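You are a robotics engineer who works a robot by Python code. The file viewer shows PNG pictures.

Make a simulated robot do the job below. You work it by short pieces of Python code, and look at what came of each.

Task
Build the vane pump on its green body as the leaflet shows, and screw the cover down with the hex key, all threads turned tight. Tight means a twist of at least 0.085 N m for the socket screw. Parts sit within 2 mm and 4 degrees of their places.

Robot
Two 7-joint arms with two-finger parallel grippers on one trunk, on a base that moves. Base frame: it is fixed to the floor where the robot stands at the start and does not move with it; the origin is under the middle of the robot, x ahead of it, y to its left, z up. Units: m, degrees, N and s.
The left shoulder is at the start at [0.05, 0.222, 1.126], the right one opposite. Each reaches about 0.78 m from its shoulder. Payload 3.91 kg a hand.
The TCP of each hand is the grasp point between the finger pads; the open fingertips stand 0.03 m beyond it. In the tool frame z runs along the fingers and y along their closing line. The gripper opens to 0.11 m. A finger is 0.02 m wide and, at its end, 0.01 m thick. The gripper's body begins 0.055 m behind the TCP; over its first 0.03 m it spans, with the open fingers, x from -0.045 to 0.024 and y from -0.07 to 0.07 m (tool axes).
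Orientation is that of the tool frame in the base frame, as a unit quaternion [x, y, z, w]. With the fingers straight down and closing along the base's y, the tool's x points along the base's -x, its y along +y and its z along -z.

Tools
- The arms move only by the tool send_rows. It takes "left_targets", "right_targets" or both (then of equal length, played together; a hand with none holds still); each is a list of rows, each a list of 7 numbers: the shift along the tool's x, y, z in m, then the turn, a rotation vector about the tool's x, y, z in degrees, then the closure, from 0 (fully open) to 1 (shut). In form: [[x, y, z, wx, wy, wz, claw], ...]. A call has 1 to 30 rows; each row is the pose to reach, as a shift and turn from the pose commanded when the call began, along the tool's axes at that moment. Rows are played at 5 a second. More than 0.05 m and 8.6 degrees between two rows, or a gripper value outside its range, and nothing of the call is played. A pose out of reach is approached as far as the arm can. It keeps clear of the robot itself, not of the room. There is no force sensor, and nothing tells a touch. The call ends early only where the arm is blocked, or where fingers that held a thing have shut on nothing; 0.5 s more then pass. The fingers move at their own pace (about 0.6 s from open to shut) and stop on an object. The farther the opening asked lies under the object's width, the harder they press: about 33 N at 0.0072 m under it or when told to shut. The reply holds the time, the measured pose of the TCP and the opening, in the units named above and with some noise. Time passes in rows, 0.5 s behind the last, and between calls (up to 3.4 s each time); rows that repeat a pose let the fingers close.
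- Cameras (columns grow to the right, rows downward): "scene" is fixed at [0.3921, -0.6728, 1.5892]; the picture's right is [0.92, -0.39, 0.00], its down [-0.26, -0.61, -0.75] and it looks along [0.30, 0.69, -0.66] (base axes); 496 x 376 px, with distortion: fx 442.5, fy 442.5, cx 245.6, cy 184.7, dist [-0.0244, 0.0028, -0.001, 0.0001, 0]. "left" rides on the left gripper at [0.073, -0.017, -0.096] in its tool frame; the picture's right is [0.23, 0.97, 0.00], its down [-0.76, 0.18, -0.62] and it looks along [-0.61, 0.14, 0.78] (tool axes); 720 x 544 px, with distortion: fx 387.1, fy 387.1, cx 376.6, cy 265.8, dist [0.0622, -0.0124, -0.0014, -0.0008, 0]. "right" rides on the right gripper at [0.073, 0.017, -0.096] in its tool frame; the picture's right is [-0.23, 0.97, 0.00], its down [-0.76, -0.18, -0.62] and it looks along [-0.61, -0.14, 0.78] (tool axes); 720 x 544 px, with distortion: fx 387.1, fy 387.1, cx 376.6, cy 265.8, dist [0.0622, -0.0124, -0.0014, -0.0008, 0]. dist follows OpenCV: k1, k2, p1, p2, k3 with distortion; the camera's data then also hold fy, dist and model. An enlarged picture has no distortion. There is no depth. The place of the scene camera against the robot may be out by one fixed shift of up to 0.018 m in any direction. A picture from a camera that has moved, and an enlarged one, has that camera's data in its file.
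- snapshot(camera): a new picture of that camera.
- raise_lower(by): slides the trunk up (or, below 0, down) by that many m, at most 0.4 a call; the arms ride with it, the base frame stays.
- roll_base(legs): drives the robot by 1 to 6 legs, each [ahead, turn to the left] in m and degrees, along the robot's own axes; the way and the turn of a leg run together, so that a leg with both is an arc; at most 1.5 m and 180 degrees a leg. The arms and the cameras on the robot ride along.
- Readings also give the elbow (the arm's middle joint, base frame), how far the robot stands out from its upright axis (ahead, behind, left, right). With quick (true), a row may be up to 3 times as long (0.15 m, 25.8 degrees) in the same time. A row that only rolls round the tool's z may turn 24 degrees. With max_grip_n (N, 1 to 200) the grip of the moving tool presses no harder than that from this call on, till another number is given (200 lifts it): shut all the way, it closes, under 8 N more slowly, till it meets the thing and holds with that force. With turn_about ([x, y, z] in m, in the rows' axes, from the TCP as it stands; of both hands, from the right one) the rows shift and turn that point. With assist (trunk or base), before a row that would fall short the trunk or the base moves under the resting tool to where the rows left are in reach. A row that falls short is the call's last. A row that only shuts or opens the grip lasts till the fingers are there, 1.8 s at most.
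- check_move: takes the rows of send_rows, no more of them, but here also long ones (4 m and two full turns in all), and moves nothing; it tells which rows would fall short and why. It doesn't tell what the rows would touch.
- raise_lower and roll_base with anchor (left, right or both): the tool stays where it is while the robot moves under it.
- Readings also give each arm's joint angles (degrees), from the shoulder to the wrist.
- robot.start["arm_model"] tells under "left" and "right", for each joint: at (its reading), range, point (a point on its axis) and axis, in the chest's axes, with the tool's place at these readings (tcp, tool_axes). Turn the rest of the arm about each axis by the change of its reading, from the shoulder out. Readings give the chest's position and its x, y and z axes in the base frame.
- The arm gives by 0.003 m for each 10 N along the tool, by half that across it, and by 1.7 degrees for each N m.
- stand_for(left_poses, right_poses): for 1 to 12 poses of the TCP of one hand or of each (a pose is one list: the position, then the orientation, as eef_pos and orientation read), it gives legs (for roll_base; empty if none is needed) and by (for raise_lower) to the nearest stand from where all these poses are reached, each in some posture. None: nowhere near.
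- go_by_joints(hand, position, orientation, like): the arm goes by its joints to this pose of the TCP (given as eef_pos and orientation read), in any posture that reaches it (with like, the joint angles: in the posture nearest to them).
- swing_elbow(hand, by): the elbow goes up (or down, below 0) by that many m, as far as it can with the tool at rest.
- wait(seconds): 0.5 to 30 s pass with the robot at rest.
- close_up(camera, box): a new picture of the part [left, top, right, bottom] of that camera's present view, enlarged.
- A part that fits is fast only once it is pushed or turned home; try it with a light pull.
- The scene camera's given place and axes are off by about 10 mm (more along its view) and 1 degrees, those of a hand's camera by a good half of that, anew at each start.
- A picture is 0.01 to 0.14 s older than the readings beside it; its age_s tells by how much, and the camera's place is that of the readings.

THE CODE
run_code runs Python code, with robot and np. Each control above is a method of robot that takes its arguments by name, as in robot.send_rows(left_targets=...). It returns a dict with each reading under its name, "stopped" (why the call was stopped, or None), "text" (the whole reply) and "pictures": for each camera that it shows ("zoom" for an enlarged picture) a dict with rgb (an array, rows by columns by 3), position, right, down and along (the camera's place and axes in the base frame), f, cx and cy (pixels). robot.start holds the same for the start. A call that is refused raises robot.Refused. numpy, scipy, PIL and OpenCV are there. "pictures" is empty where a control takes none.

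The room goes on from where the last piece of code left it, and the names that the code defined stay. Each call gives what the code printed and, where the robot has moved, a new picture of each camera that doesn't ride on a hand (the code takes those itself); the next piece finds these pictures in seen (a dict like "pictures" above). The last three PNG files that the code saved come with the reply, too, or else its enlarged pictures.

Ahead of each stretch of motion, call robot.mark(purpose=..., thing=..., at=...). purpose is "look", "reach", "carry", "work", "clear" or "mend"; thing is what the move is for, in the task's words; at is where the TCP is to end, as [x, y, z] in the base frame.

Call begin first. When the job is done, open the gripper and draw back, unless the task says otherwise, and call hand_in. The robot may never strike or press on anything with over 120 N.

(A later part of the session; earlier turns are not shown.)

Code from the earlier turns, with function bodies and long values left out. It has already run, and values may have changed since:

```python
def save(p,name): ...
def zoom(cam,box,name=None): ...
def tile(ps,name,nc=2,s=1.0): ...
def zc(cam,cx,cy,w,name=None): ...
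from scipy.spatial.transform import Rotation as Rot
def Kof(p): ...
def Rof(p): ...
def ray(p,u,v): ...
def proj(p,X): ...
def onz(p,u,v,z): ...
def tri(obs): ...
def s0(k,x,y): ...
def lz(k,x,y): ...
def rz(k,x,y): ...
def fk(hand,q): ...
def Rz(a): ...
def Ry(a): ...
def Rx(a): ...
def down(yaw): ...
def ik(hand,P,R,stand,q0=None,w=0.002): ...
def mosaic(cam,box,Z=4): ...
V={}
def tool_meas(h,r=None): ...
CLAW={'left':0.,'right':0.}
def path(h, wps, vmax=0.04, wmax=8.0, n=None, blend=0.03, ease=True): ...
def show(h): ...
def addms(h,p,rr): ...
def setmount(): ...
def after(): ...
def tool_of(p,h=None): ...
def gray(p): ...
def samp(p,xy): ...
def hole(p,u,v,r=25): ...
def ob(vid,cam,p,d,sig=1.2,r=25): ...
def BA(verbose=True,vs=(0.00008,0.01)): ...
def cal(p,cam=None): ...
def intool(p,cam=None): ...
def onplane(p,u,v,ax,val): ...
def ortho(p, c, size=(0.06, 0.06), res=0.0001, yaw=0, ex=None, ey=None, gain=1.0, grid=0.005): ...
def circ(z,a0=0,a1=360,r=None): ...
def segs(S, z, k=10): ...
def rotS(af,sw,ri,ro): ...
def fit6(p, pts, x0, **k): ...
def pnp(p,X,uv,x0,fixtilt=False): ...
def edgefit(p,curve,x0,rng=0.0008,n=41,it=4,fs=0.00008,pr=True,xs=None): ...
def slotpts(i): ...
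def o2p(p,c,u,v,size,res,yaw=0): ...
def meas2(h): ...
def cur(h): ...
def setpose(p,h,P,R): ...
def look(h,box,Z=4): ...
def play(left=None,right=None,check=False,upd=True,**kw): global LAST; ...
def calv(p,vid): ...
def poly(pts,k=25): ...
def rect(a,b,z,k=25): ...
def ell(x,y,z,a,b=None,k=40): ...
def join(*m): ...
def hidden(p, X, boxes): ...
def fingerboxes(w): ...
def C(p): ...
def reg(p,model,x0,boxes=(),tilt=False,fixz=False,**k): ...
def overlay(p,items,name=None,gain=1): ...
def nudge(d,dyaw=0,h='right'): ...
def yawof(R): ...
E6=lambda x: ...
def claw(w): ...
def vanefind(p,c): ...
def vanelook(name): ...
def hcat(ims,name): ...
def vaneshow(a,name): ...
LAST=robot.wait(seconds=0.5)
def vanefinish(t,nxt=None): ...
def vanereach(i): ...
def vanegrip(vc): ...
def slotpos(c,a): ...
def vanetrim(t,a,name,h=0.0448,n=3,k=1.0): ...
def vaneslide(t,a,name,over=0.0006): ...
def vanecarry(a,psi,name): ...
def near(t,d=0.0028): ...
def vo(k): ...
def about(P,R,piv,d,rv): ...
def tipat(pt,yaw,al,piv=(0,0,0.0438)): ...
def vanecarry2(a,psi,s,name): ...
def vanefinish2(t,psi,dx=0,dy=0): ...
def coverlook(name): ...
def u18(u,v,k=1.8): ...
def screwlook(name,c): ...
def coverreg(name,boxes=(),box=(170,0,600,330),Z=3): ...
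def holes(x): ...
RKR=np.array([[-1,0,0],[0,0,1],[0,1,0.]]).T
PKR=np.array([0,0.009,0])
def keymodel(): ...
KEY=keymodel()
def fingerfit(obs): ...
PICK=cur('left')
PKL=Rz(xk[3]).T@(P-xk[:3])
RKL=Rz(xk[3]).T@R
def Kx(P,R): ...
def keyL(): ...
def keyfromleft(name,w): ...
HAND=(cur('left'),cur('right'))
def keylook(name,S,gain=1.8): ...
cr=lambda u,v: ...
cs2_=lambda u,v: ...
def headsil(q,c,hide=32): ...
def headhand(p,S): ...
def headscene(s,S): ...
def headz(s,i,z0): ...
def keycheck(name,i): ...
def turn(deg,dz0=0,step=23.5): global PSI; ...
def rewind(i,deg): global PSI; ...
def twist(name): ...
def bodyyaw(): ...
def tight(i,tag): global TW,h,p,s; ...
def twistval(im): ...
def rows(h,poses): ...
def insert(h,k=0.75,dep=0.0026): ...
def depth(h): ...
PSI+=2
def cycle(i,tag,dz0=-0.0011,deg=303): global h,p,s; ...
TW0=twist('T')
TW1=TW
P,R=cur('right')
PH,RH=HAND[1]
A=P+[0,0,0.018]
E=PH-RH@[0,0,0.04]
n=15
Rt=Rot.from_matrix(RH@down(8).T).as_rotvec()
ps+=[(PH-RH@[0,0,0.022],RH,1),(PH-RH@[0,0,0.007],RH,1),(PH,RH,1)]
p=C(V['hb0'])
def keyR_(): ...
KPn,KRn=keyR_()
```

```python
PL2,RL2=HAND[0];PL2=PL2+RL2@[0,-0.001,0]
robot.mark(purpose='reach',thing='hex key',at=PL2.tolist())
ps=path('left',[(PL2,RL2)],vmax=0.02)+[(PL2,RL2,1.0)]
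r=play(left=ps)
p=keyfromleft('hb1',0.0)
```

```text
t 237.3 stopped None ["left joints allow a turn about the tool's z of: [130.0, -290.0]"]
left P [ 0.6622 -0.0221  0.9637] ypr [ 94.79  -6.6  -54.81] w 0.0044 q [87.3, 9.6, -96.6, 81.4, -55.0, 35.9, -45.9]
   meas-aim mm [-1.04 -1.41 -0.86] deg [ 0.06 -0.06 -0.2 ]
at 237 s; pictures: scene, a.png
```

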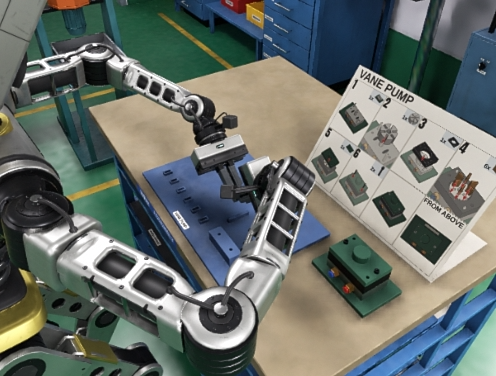

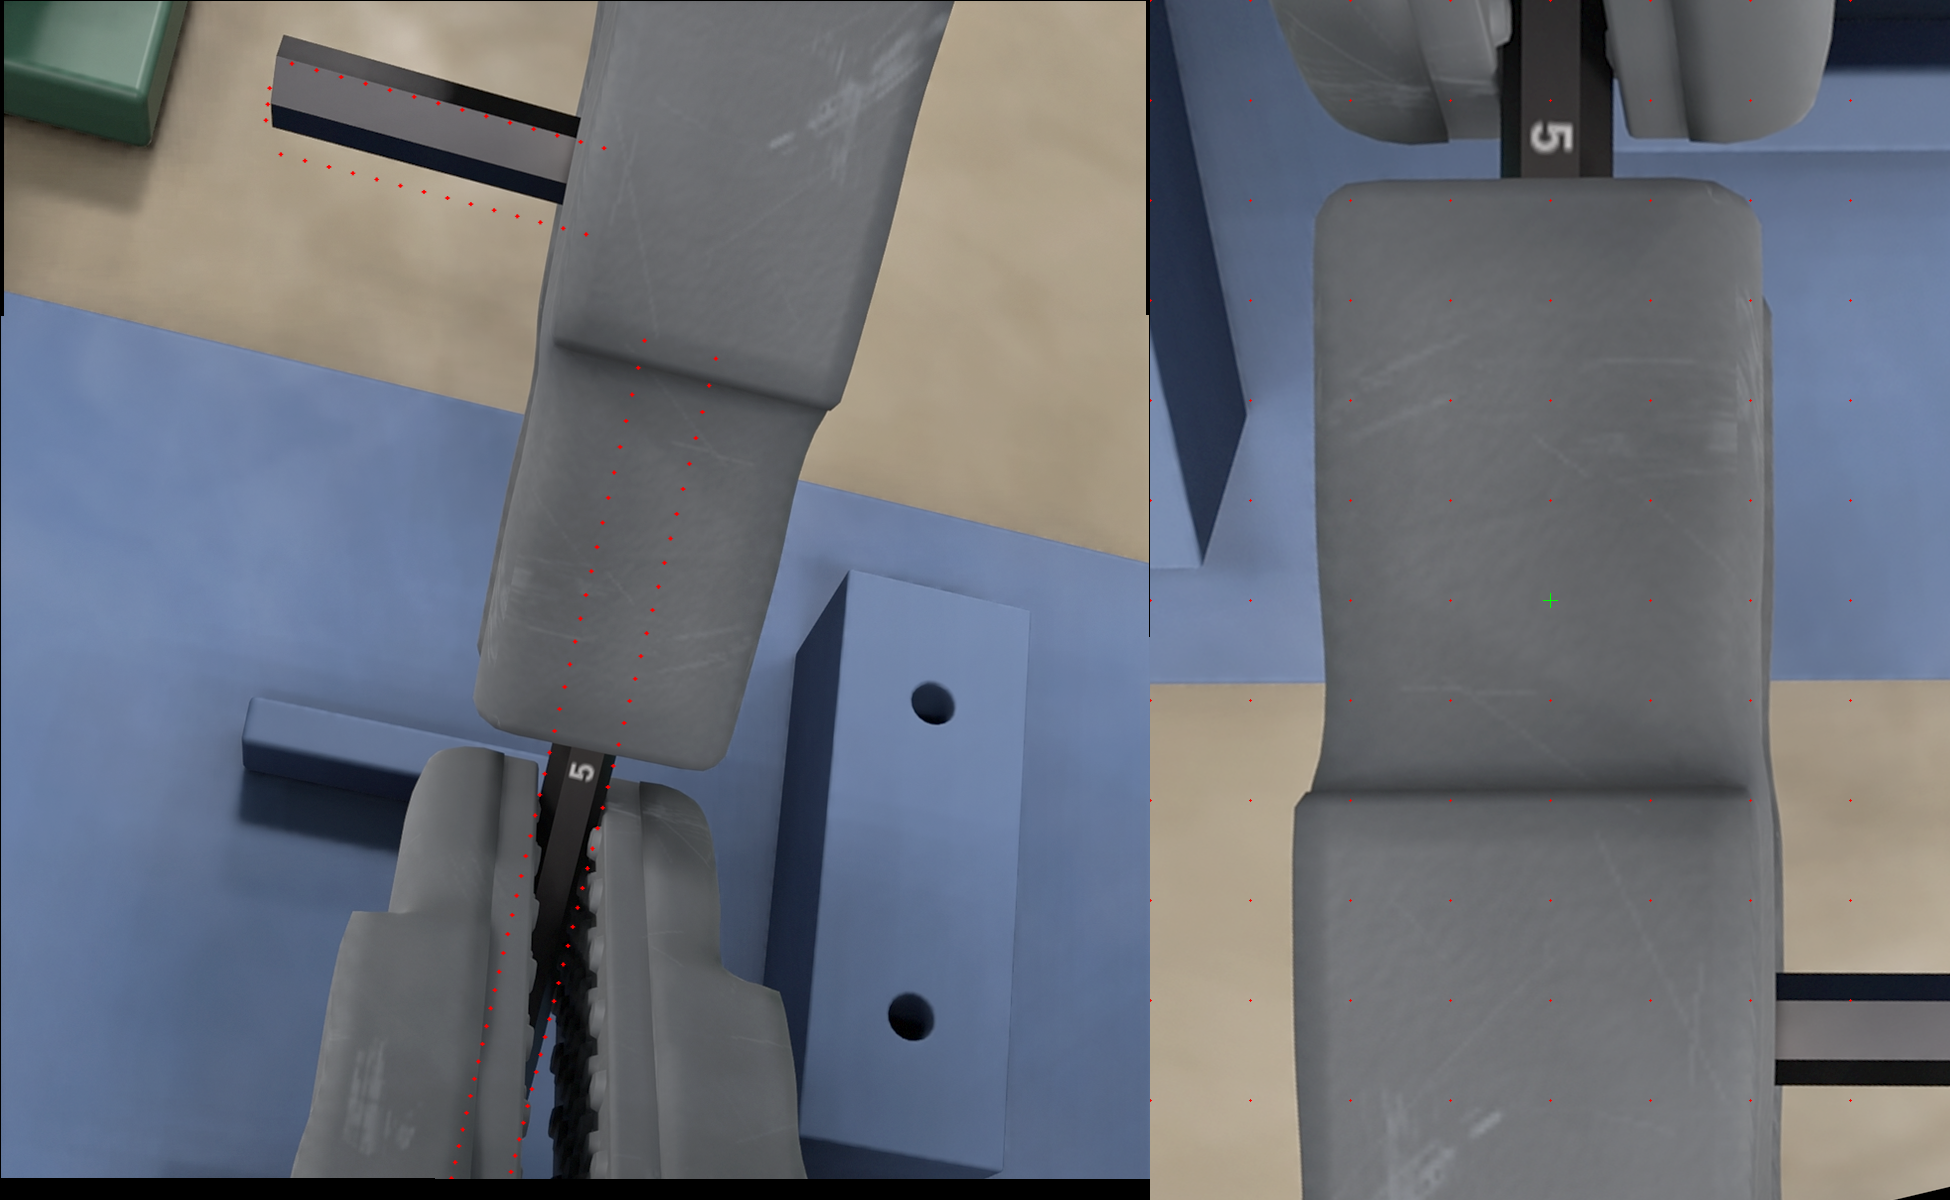

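```python
P,R=cur('right');c=claw(0.03)
Pa=P-R[:,2]*0.06;Pb=np.array([0.66,-0.235,1.09])
CL0=CLAW['right'];CLAW['right']=c
ps=[(P,R,c)]+path('right',[(Pa,R,c,0.02),(Pb,R,claw(0.06),0.04)])
CLAW['right']=CL0
t=robot.check_move(right_targets=rows('right',ps))['text'];print(t)
if 'every row is in reach' in t:
    robot.mark(purpose='clear',thing='hex key',at=Pb.tolist())
    r=play(right=ps)
    p=keyfromleft('hb2',0.0);show('left')
```

```text
every row is in reach
t 239.7 stopped None ["right joints allow a turn about the tool's z of: [330.0, -10.0]"]
right P [ 0.66   -0.2357  1.0898] ypr [ 5.64  5.71 44.58] w 0.06 q [86.8, 86.7, -68.2, 93.0, -45.7, 93.9, -157.4]
   meas-aim mm [ 0.02 -1.15 -0.38] deg [ 0.36 -0.09 -0.29]
left P [ 0.6622 -0.0221  0.9637] ypr [ 94.79  -6.6  -54.81] w 0.0044 q [87.4, 9.6, -96.6, 81.3, -55.0, 35.9, -45.7]
at 240 s; pictures: scene, a.png
```

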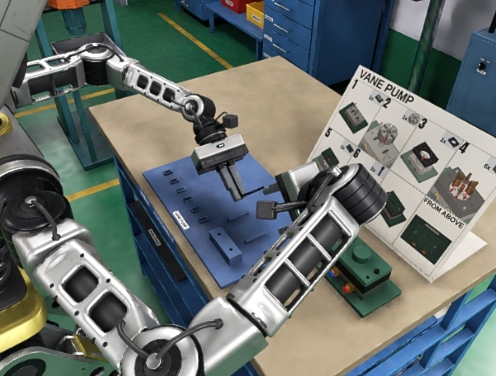

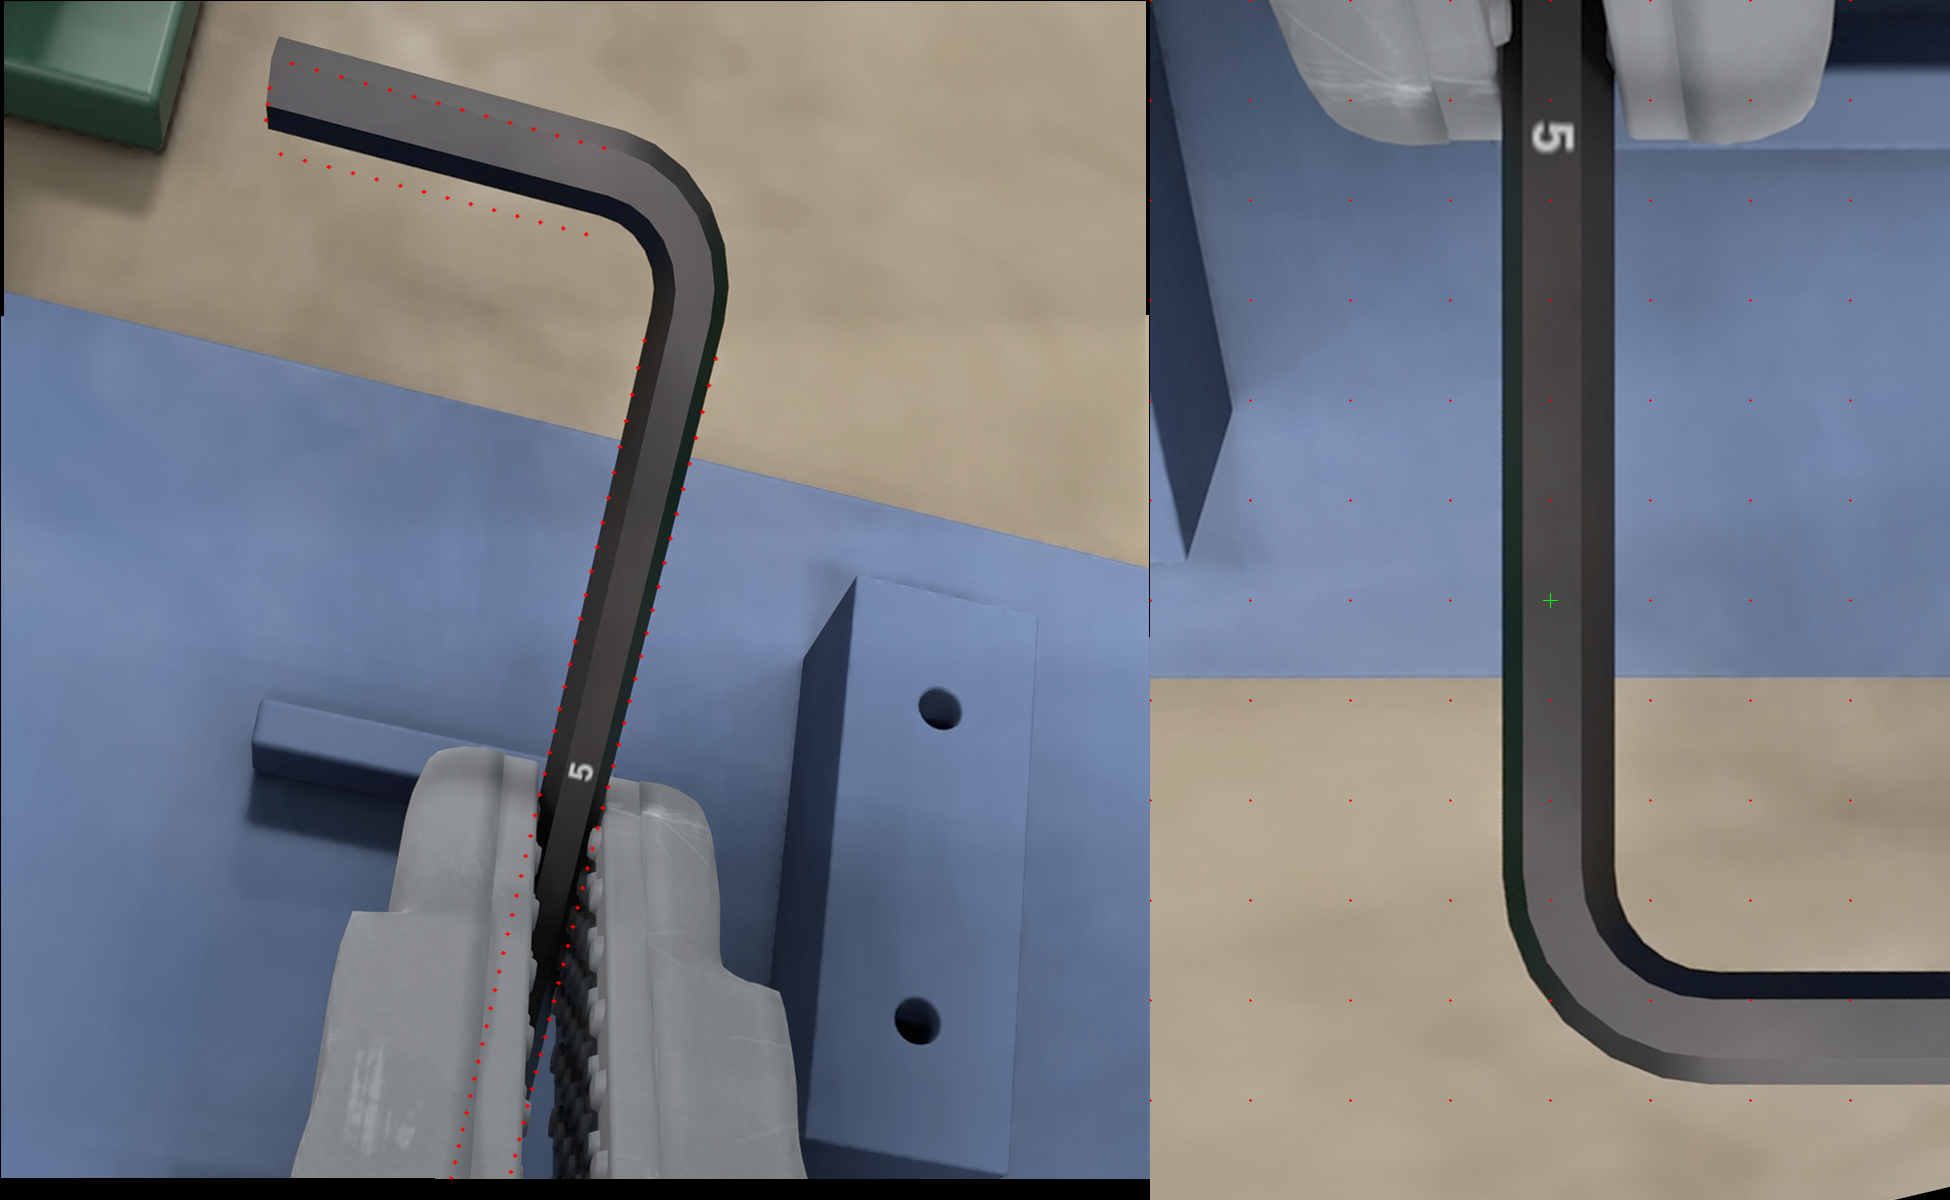

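```python
print(list(V.keys()))
KPn,KRn=keyL()
V['hb3']=look('right',[200,0,560,300],3);pr=C(V['hb3'])
overlay(pr,[(KEY,Kx(KPn,KRn))],'a.png',1.3)
z=zc('scene',250,190,60,'b.png')
```

```text
['R1', 'L1', 'R2', 'R3', 'S1', 'R4', 'R4b', 'R5', 'R6', 'R7', 'R8', 'S8', 'R9', 'R10', 'R11', 'R12', 'R13', 'S13', 'R14', 'R15', 'S15', 'R16', 'R17', 'R18', 'R19', 'R20', 'R21', 'R22', 'R23', 'R24', 'R25', 'R26', 'vp4', 'R27', 'R28', 'R29', 'vp3', 'R30', 'R31', 'vp2', 'R32', 'R33', 'R34', 'R35', 'R36', 'R37', 'vp1', 'R38', 'R38b', 'vp0', 'R39', 'R39b', 'R40', 'R41', 'R42', 'R43', 'SR43', 'R44', 'SR44', 'R45', 'R46', 'R46k', 'R47', 'R48', 'R49', 'SR49', 'R50c', 'R50', 'SR50', 'R51c', 'R51', 'SR51', 'R52', 'SR52', 'R53', 'R53k', 'S53', 'R54c', 'R54', 'SR54', 'R55', 'SR55', 'R56c', 'R57c', 'R57', 'SR57', 'L58', 'R58', 'L59', 'L60', 'R60', 'L61', 'L62', 'R63', 'SR63', 'R63w', 'R64', 'SR64', 'R65', 'SR65', 'R66', 'SR66', 'R66c', 'R67', 'SR67', 'R68', 'SR68', 'R69', 'SR69', 'R70', 'SR70', 'R71', 'SR71', 'R72', 'SR72', 'R73', 'SR73', 'R74a', 'SR74a', 'R74b', 'SR74b', 'R74c', 'SR74c', 'R75a', 'SR75a', 'R75b', 'SR75b', 'R75c', 'SR75c', 'T0', 'R76', 'SR76', 'T', 'R77', 'SR77', 'R78', 'SR78', 'R79', 'SR79', 'tmp', 'R80', 'SR80', 'R81', 'SR81', 'R82', 'SR82', 'R83a', 'SR83a', 'R83b', 'SR83b', 'R83c', 'SR83c', 'R84a', 'SR84a', 'R84b', 'SR84b', 'R84c', 'SR84c', 'R85', 'SR85', 'R86a', 'SR86a', 'R86b', 'SR86b', 'R86c', 'SR86c', 'R87a', 'SR87a', 'R87b', 'SR87b', 'R87c', 'SR87c', 'R88', 'SR88', 'R89', 'SR89', 'R90', 'SR90', 'hb0', 'hb1', 'hb2']
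at 240 s; pictures: a.png, b.png
```

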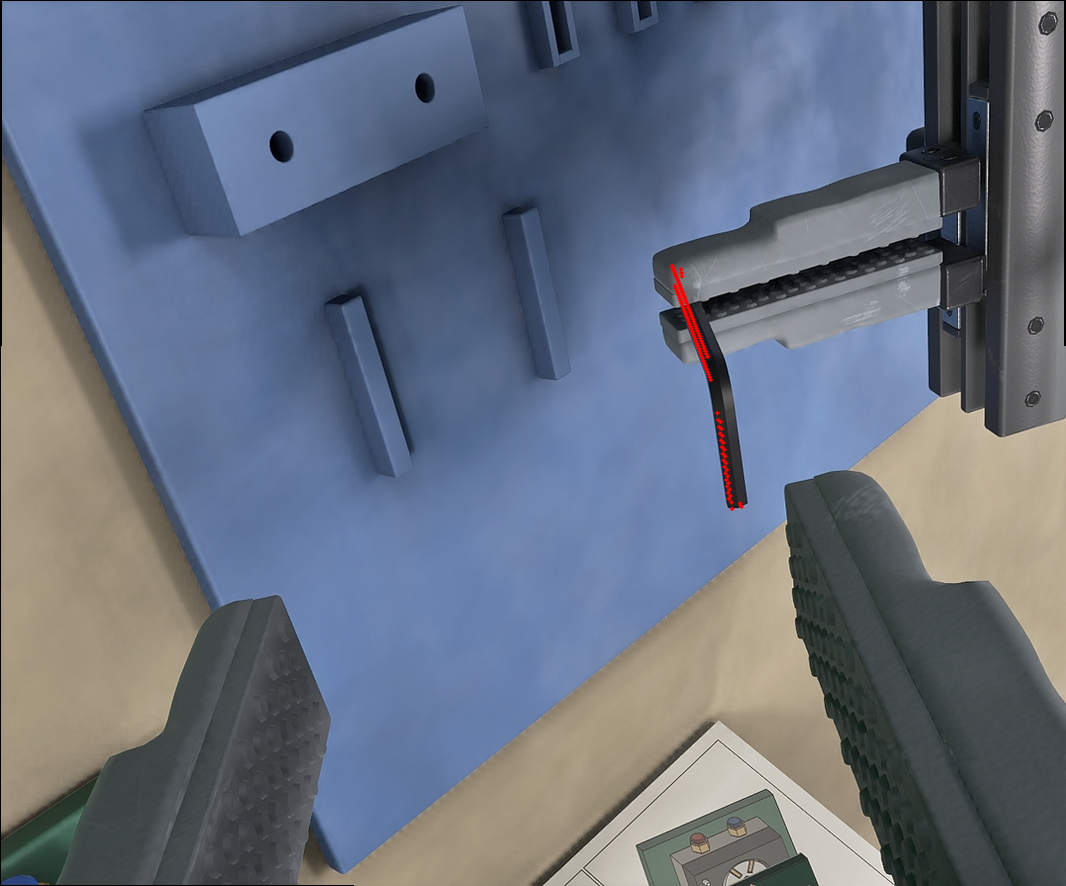

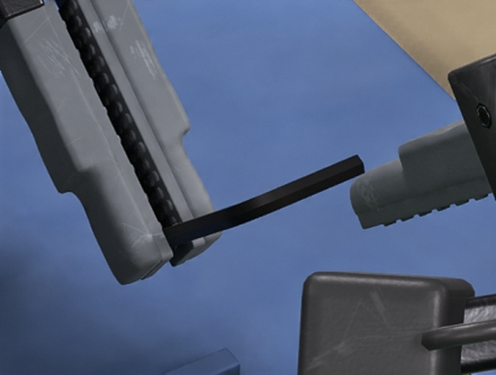

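```python
from PIL import Image
for k in ('L59','L60','L61','L62','hb2'): print(k,V[k]['rgb'].shape,V[k]['f'],V[k]['cx'],V[k]['cy'])
a=V['L60']['rgb'];b=V['hb2']['rgb']
if a.shape==b.shape:
    Image.fromarray(np.hstack([a[:1100,200:900],b[:1100,200:900]]).astype(np.uint8)).save('a.png')
Image.fromarray(V['L59']['rgb'].astype(np.uint8)).save('b.png')
```

```text
L59 (1264, 1033, 3) 1548.4 581.1963305106493 967.7004353393087
L60 (1004, 1213, 3) 1161.3000000000002 669.3411694510742 782.0979852078553
L61 (1179, 1150, 3) 1548.4 580.6624030759373 1042.20559841867
L62 (1179, 1150, 3) 1548.4 580.6624030759373 1042.20559841867
hb2 (1179, 1150, 3) 1548.4 580.6624030759373 1042.20559841867
at 240 s; pictures: b.png
```

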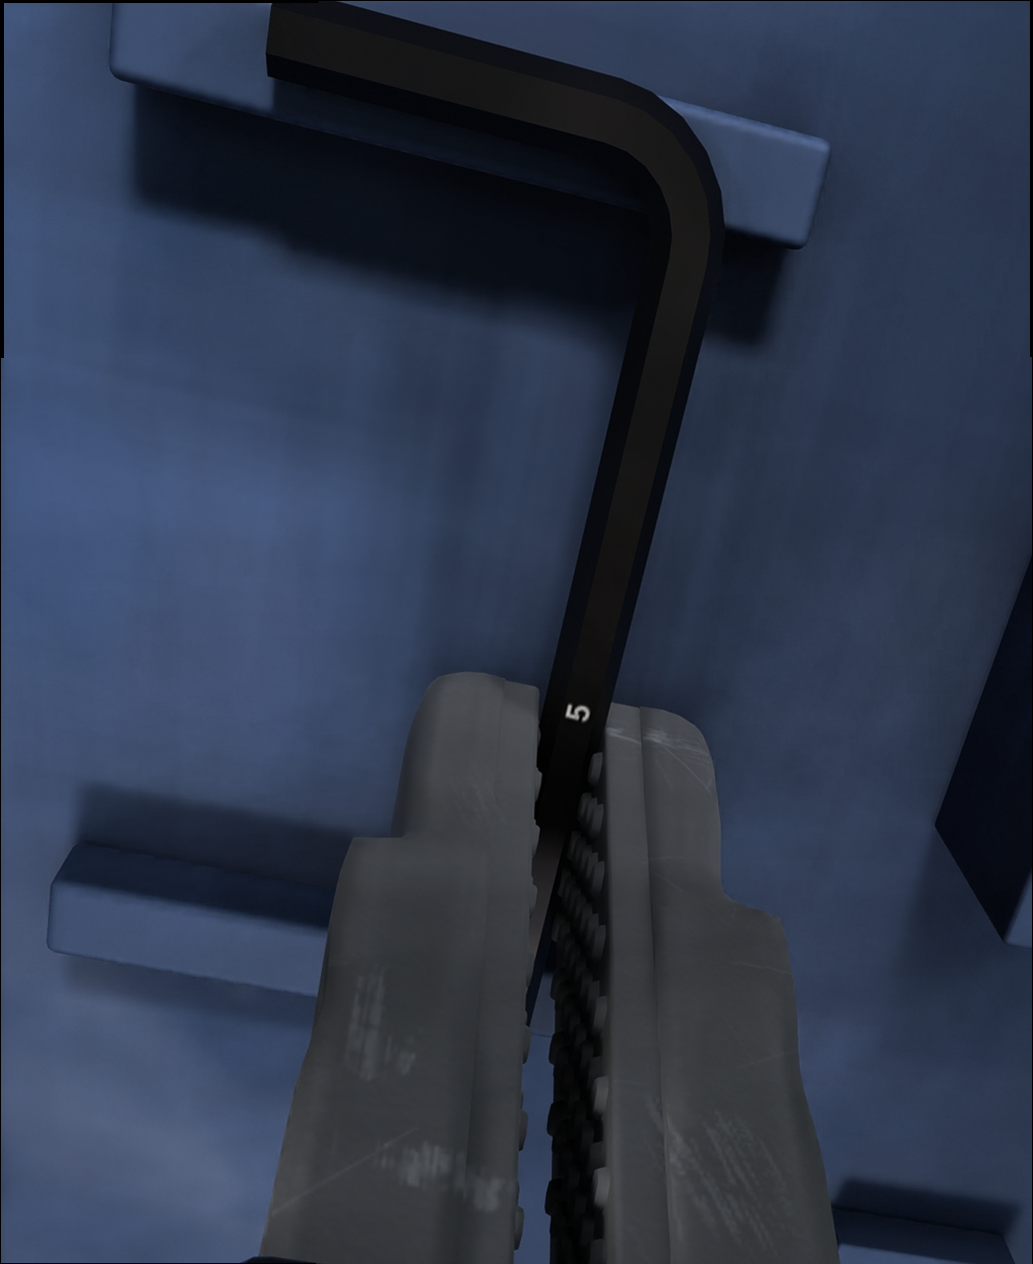

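```python
Pp,Rp=PICK;Kp=Rp@RKL.T
Pd=Pp+Kp[:,1]*0.00135+np.array([0,0,0.0002])
ps=path('left',[(Pd+[0,0,0.022],Rp,1.0,0.03),(Pd,Rp,1.0,0.007)],wmax=7.5)
t=robot.check_move(left_targets=rows('left',ps))['text'];print(t,len(ps))
if 'every row is in reach' in t:
    robot.mark(purpose='carry',thing='hex key',at=Pd.tolist())
    r=play(left=ps)
    V['hb4']=look('left',[230,0,520,300],4);Image.fromarray(np.clip(V['hb4']['rgb']*1.4,0,255).astype(np.uint8)).save('a.png')
    V['hb5']=look('right',[280,40,440,180],6);Image.fromarray(np.clip(V['hb5']['rgb']*1.4,0,255).astype(np.uint8)).save('b.png')
```

```text
every row is in reach 11
t 242.3 stopped None ["left joints allow a turn about the tool's z of: [140.0, -200.0]"]
left P [ 0.6571 -0.0329  0.8956] ypr [98.03 -1.38 -9.99] w 0.0044 q [100.0, -18.3, -115.1, 58.8, -61.1, 62.6, -27.9]
   meas-aim mm [0.02 0.18 0.4 ] deg [-0.13  0.09  0.09]
at 242 s; pictures: scene, a.png, b.png
```

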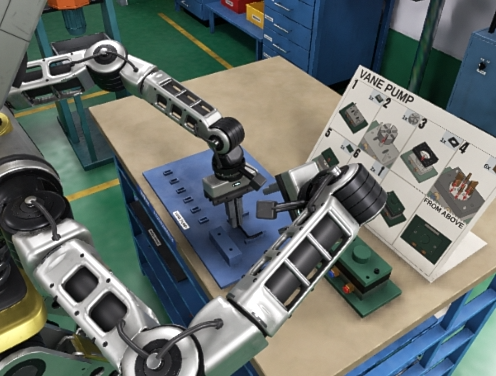

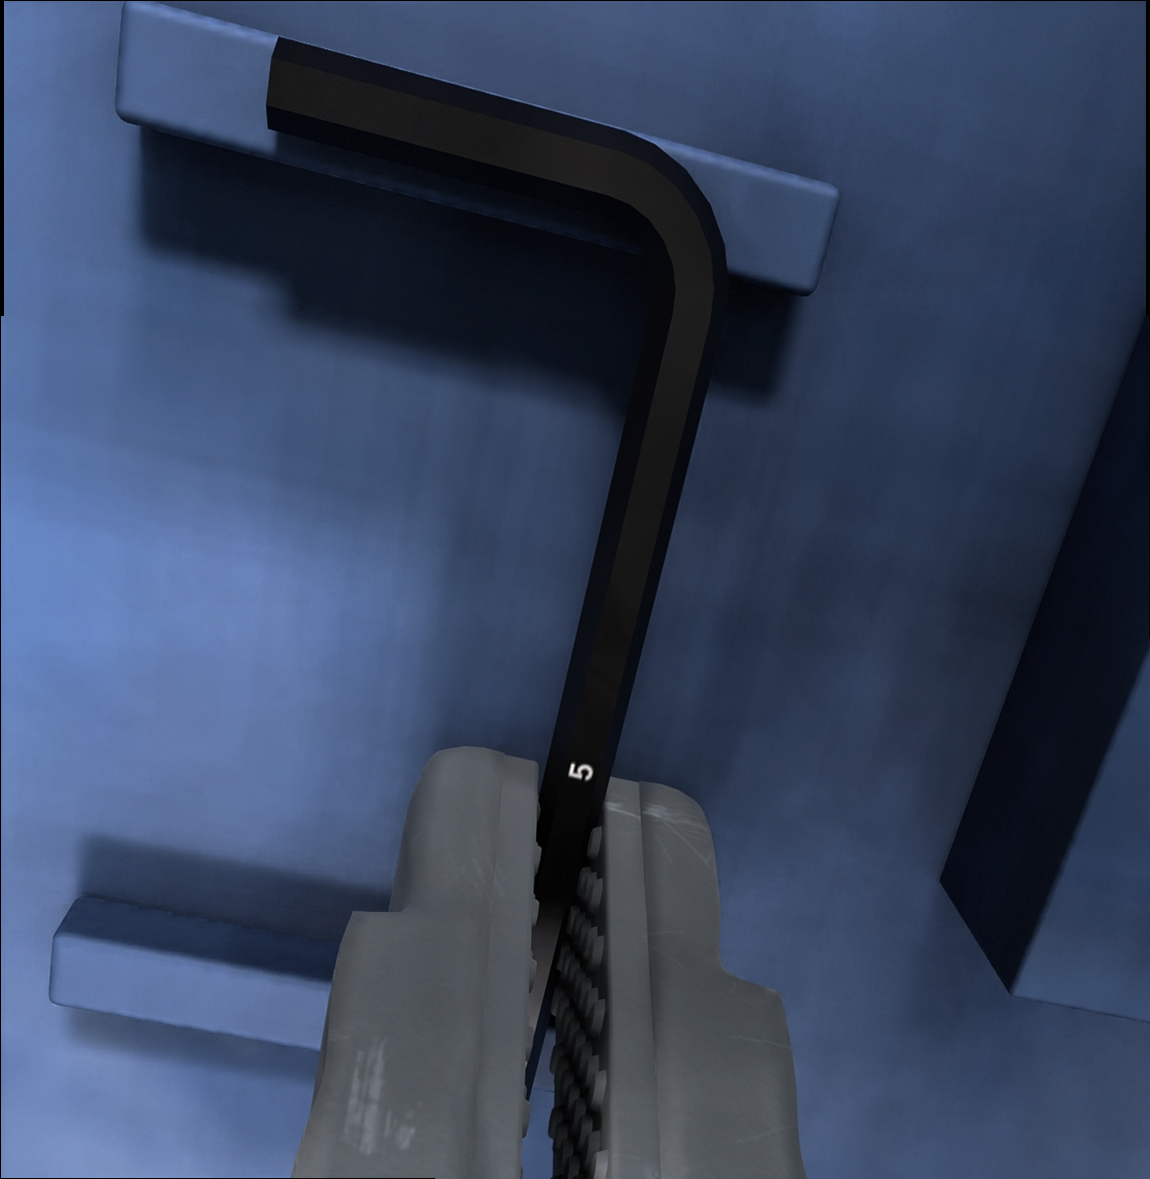

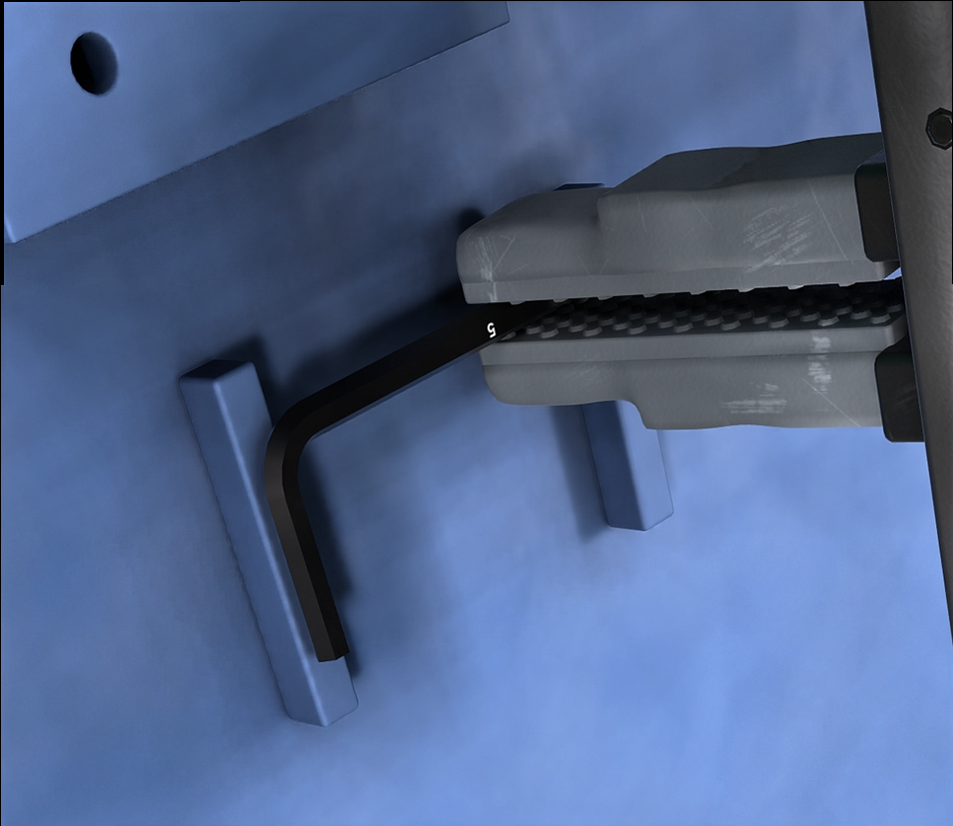

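```python
P,R=cur('left');c=claw(0.024)
Pa=P-R[:,2]*0.045;Pb=np.array([0.64,0.03,1.02])
CL0=CLAW['left'];CLAW['left']=c
ps=[(P,R,c)]+path('left',[(Pa,R,c,0.02),(Pb,R,claw(0.06),0.04)])
CLAW['left']=CL0
t=robot.check_move(left_targets=rows('left',ps))['text'];print(t)
if 'every row is in reach' in t:
    robot.mark(purpose='clear',thing='hex key',at=Pb.tolist())
    r=play(left=ps)
    V['f1']=look('right',[280,40,440,180],6);Image.fromarray(np.clip(V['f1']['rgb']*1.3,0,255).astype(np.uint8)).save('a.png')
    s=robot.snapshot(camera='left');Image.fromarray(s['pictures']['left']['rgb'].astype(np.uint8)).save('b.png')
    zc('scene',362,268,90,'c.png')
```

```text
every row is in reach
t 244.4 stopped None ["left joints allow a turn about the tool's z of: [150.0, -200.0]"]
left P [0.6404 0.0308 1.0202] ypr [98.05 -1.37 -9.99] w 0.0592 q [115.6, -3.5, -108.0, 73.7, -54.7, 71.2, -27.7]
   meas-aim mm [0.96 1.98 0.54] deg [-0.01  0.07  0.06]
at 244 s; pictures: scene, a.png, b.png, c.png
```

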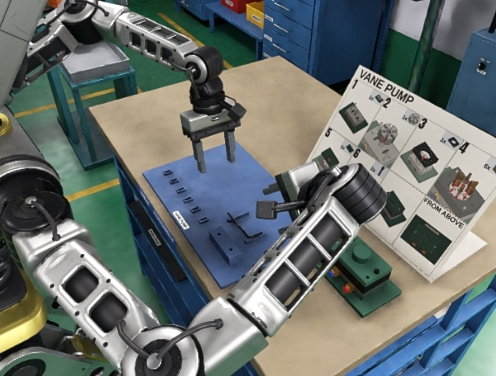

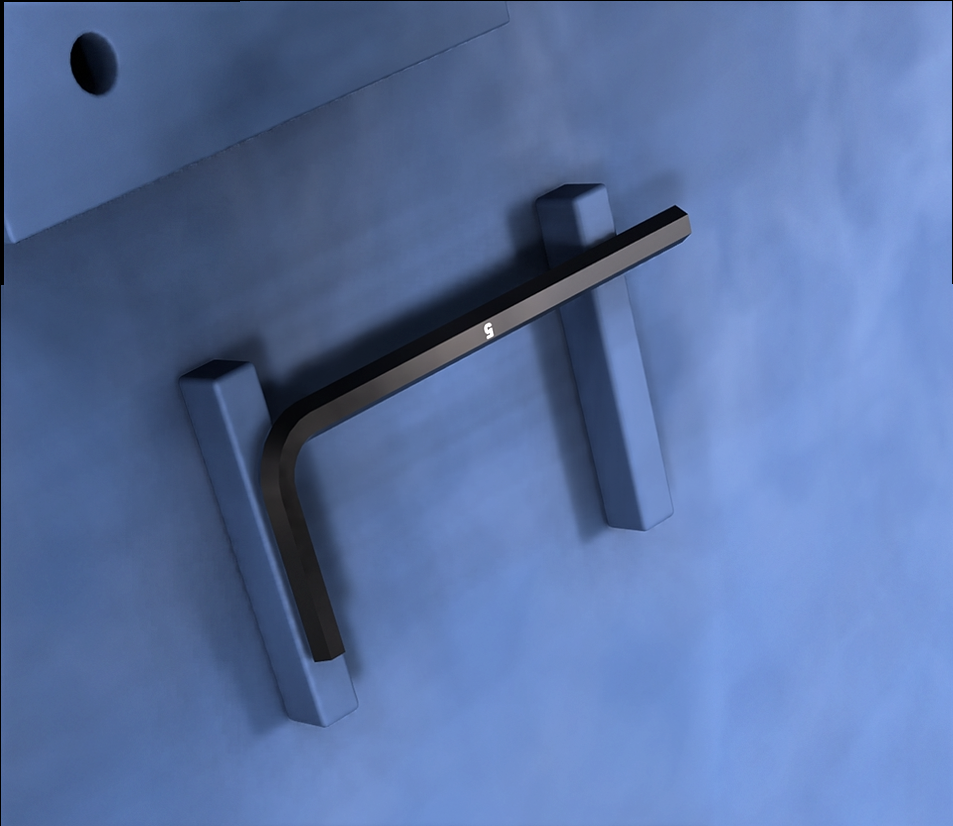

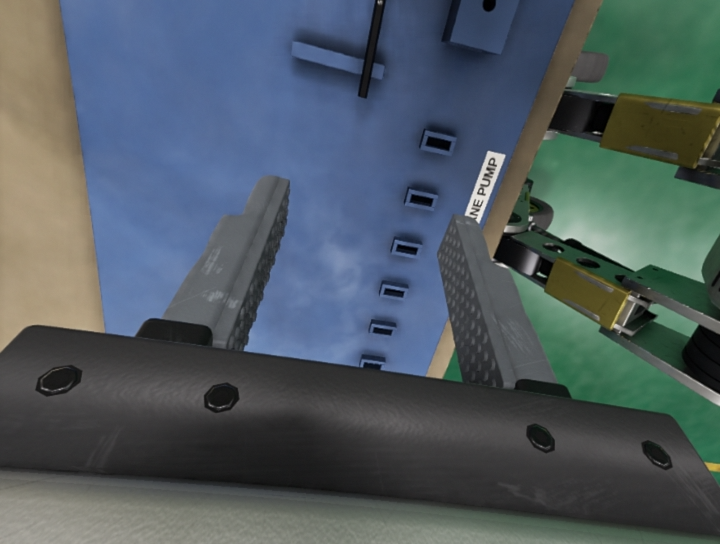

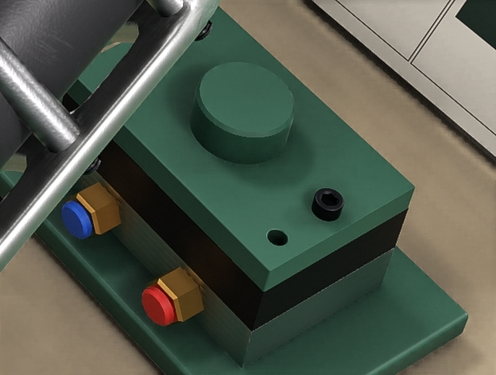

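```python
zc('scene',410,222,100,'a.png');zc('scene',345,180,90,'b.png');print(LAST['text'])
```

```text
time: 244.4
left_eef_pos: [0.6403, 0.0311, 1.0208]
left_orientation: [0.753, -0.652, 0.066, 0.059]
left_gripper_width: 0.0592
left_joint angles: [115.6, -3.5, -108.0, 73.7, -54.7, 71.2, -27.7]
left_elbow: [0.4599, 0.2882, 1.2465]
right_eef_pos: [0.6603, -0.236, 1.0894]
right_orientation: [-0.064, 0.922, 0.381, -0.026]
right_gripper_width: 0.06
right_joint angles: [86.9, 86.6, -68.1, 92.9, -45.8, 94.0, -157.2]
right_elbow: [0.418, -0.4501, 1.1305]
left joints allow a turn about the tool's z of: [150.0, -200.0]
trunk travel left (down, up): [-0.367, 0.115]
robot x, y, heading: [0.1968, 0.0266, 15.1]
stands out: [0.488, 0.293, 0.293, 0.578]
chest position: [0.1976, 0.0267, 1.1257]
chest axes: [[0.965, 0.2621, -0.0001], [-0.2621, 0.965, 0.0], [0.0001, 0.0, 1.0]]
at 244 s; pictures: a.png, b.png
```

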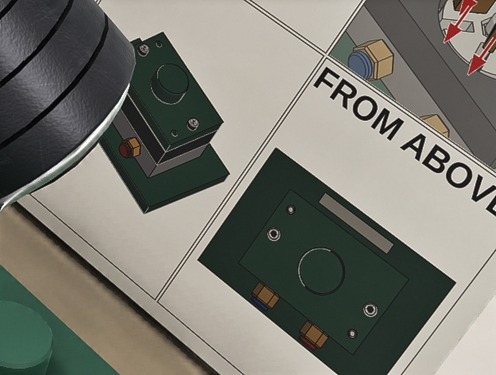

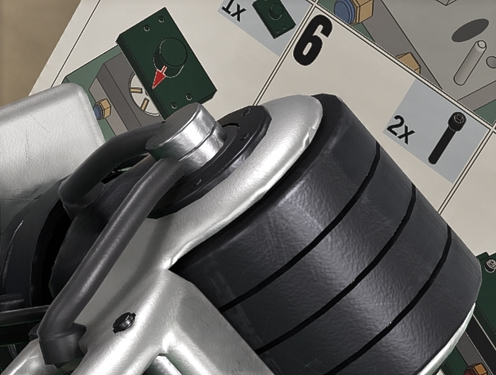

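Request:
hand_in()

```text
Handed in.
```

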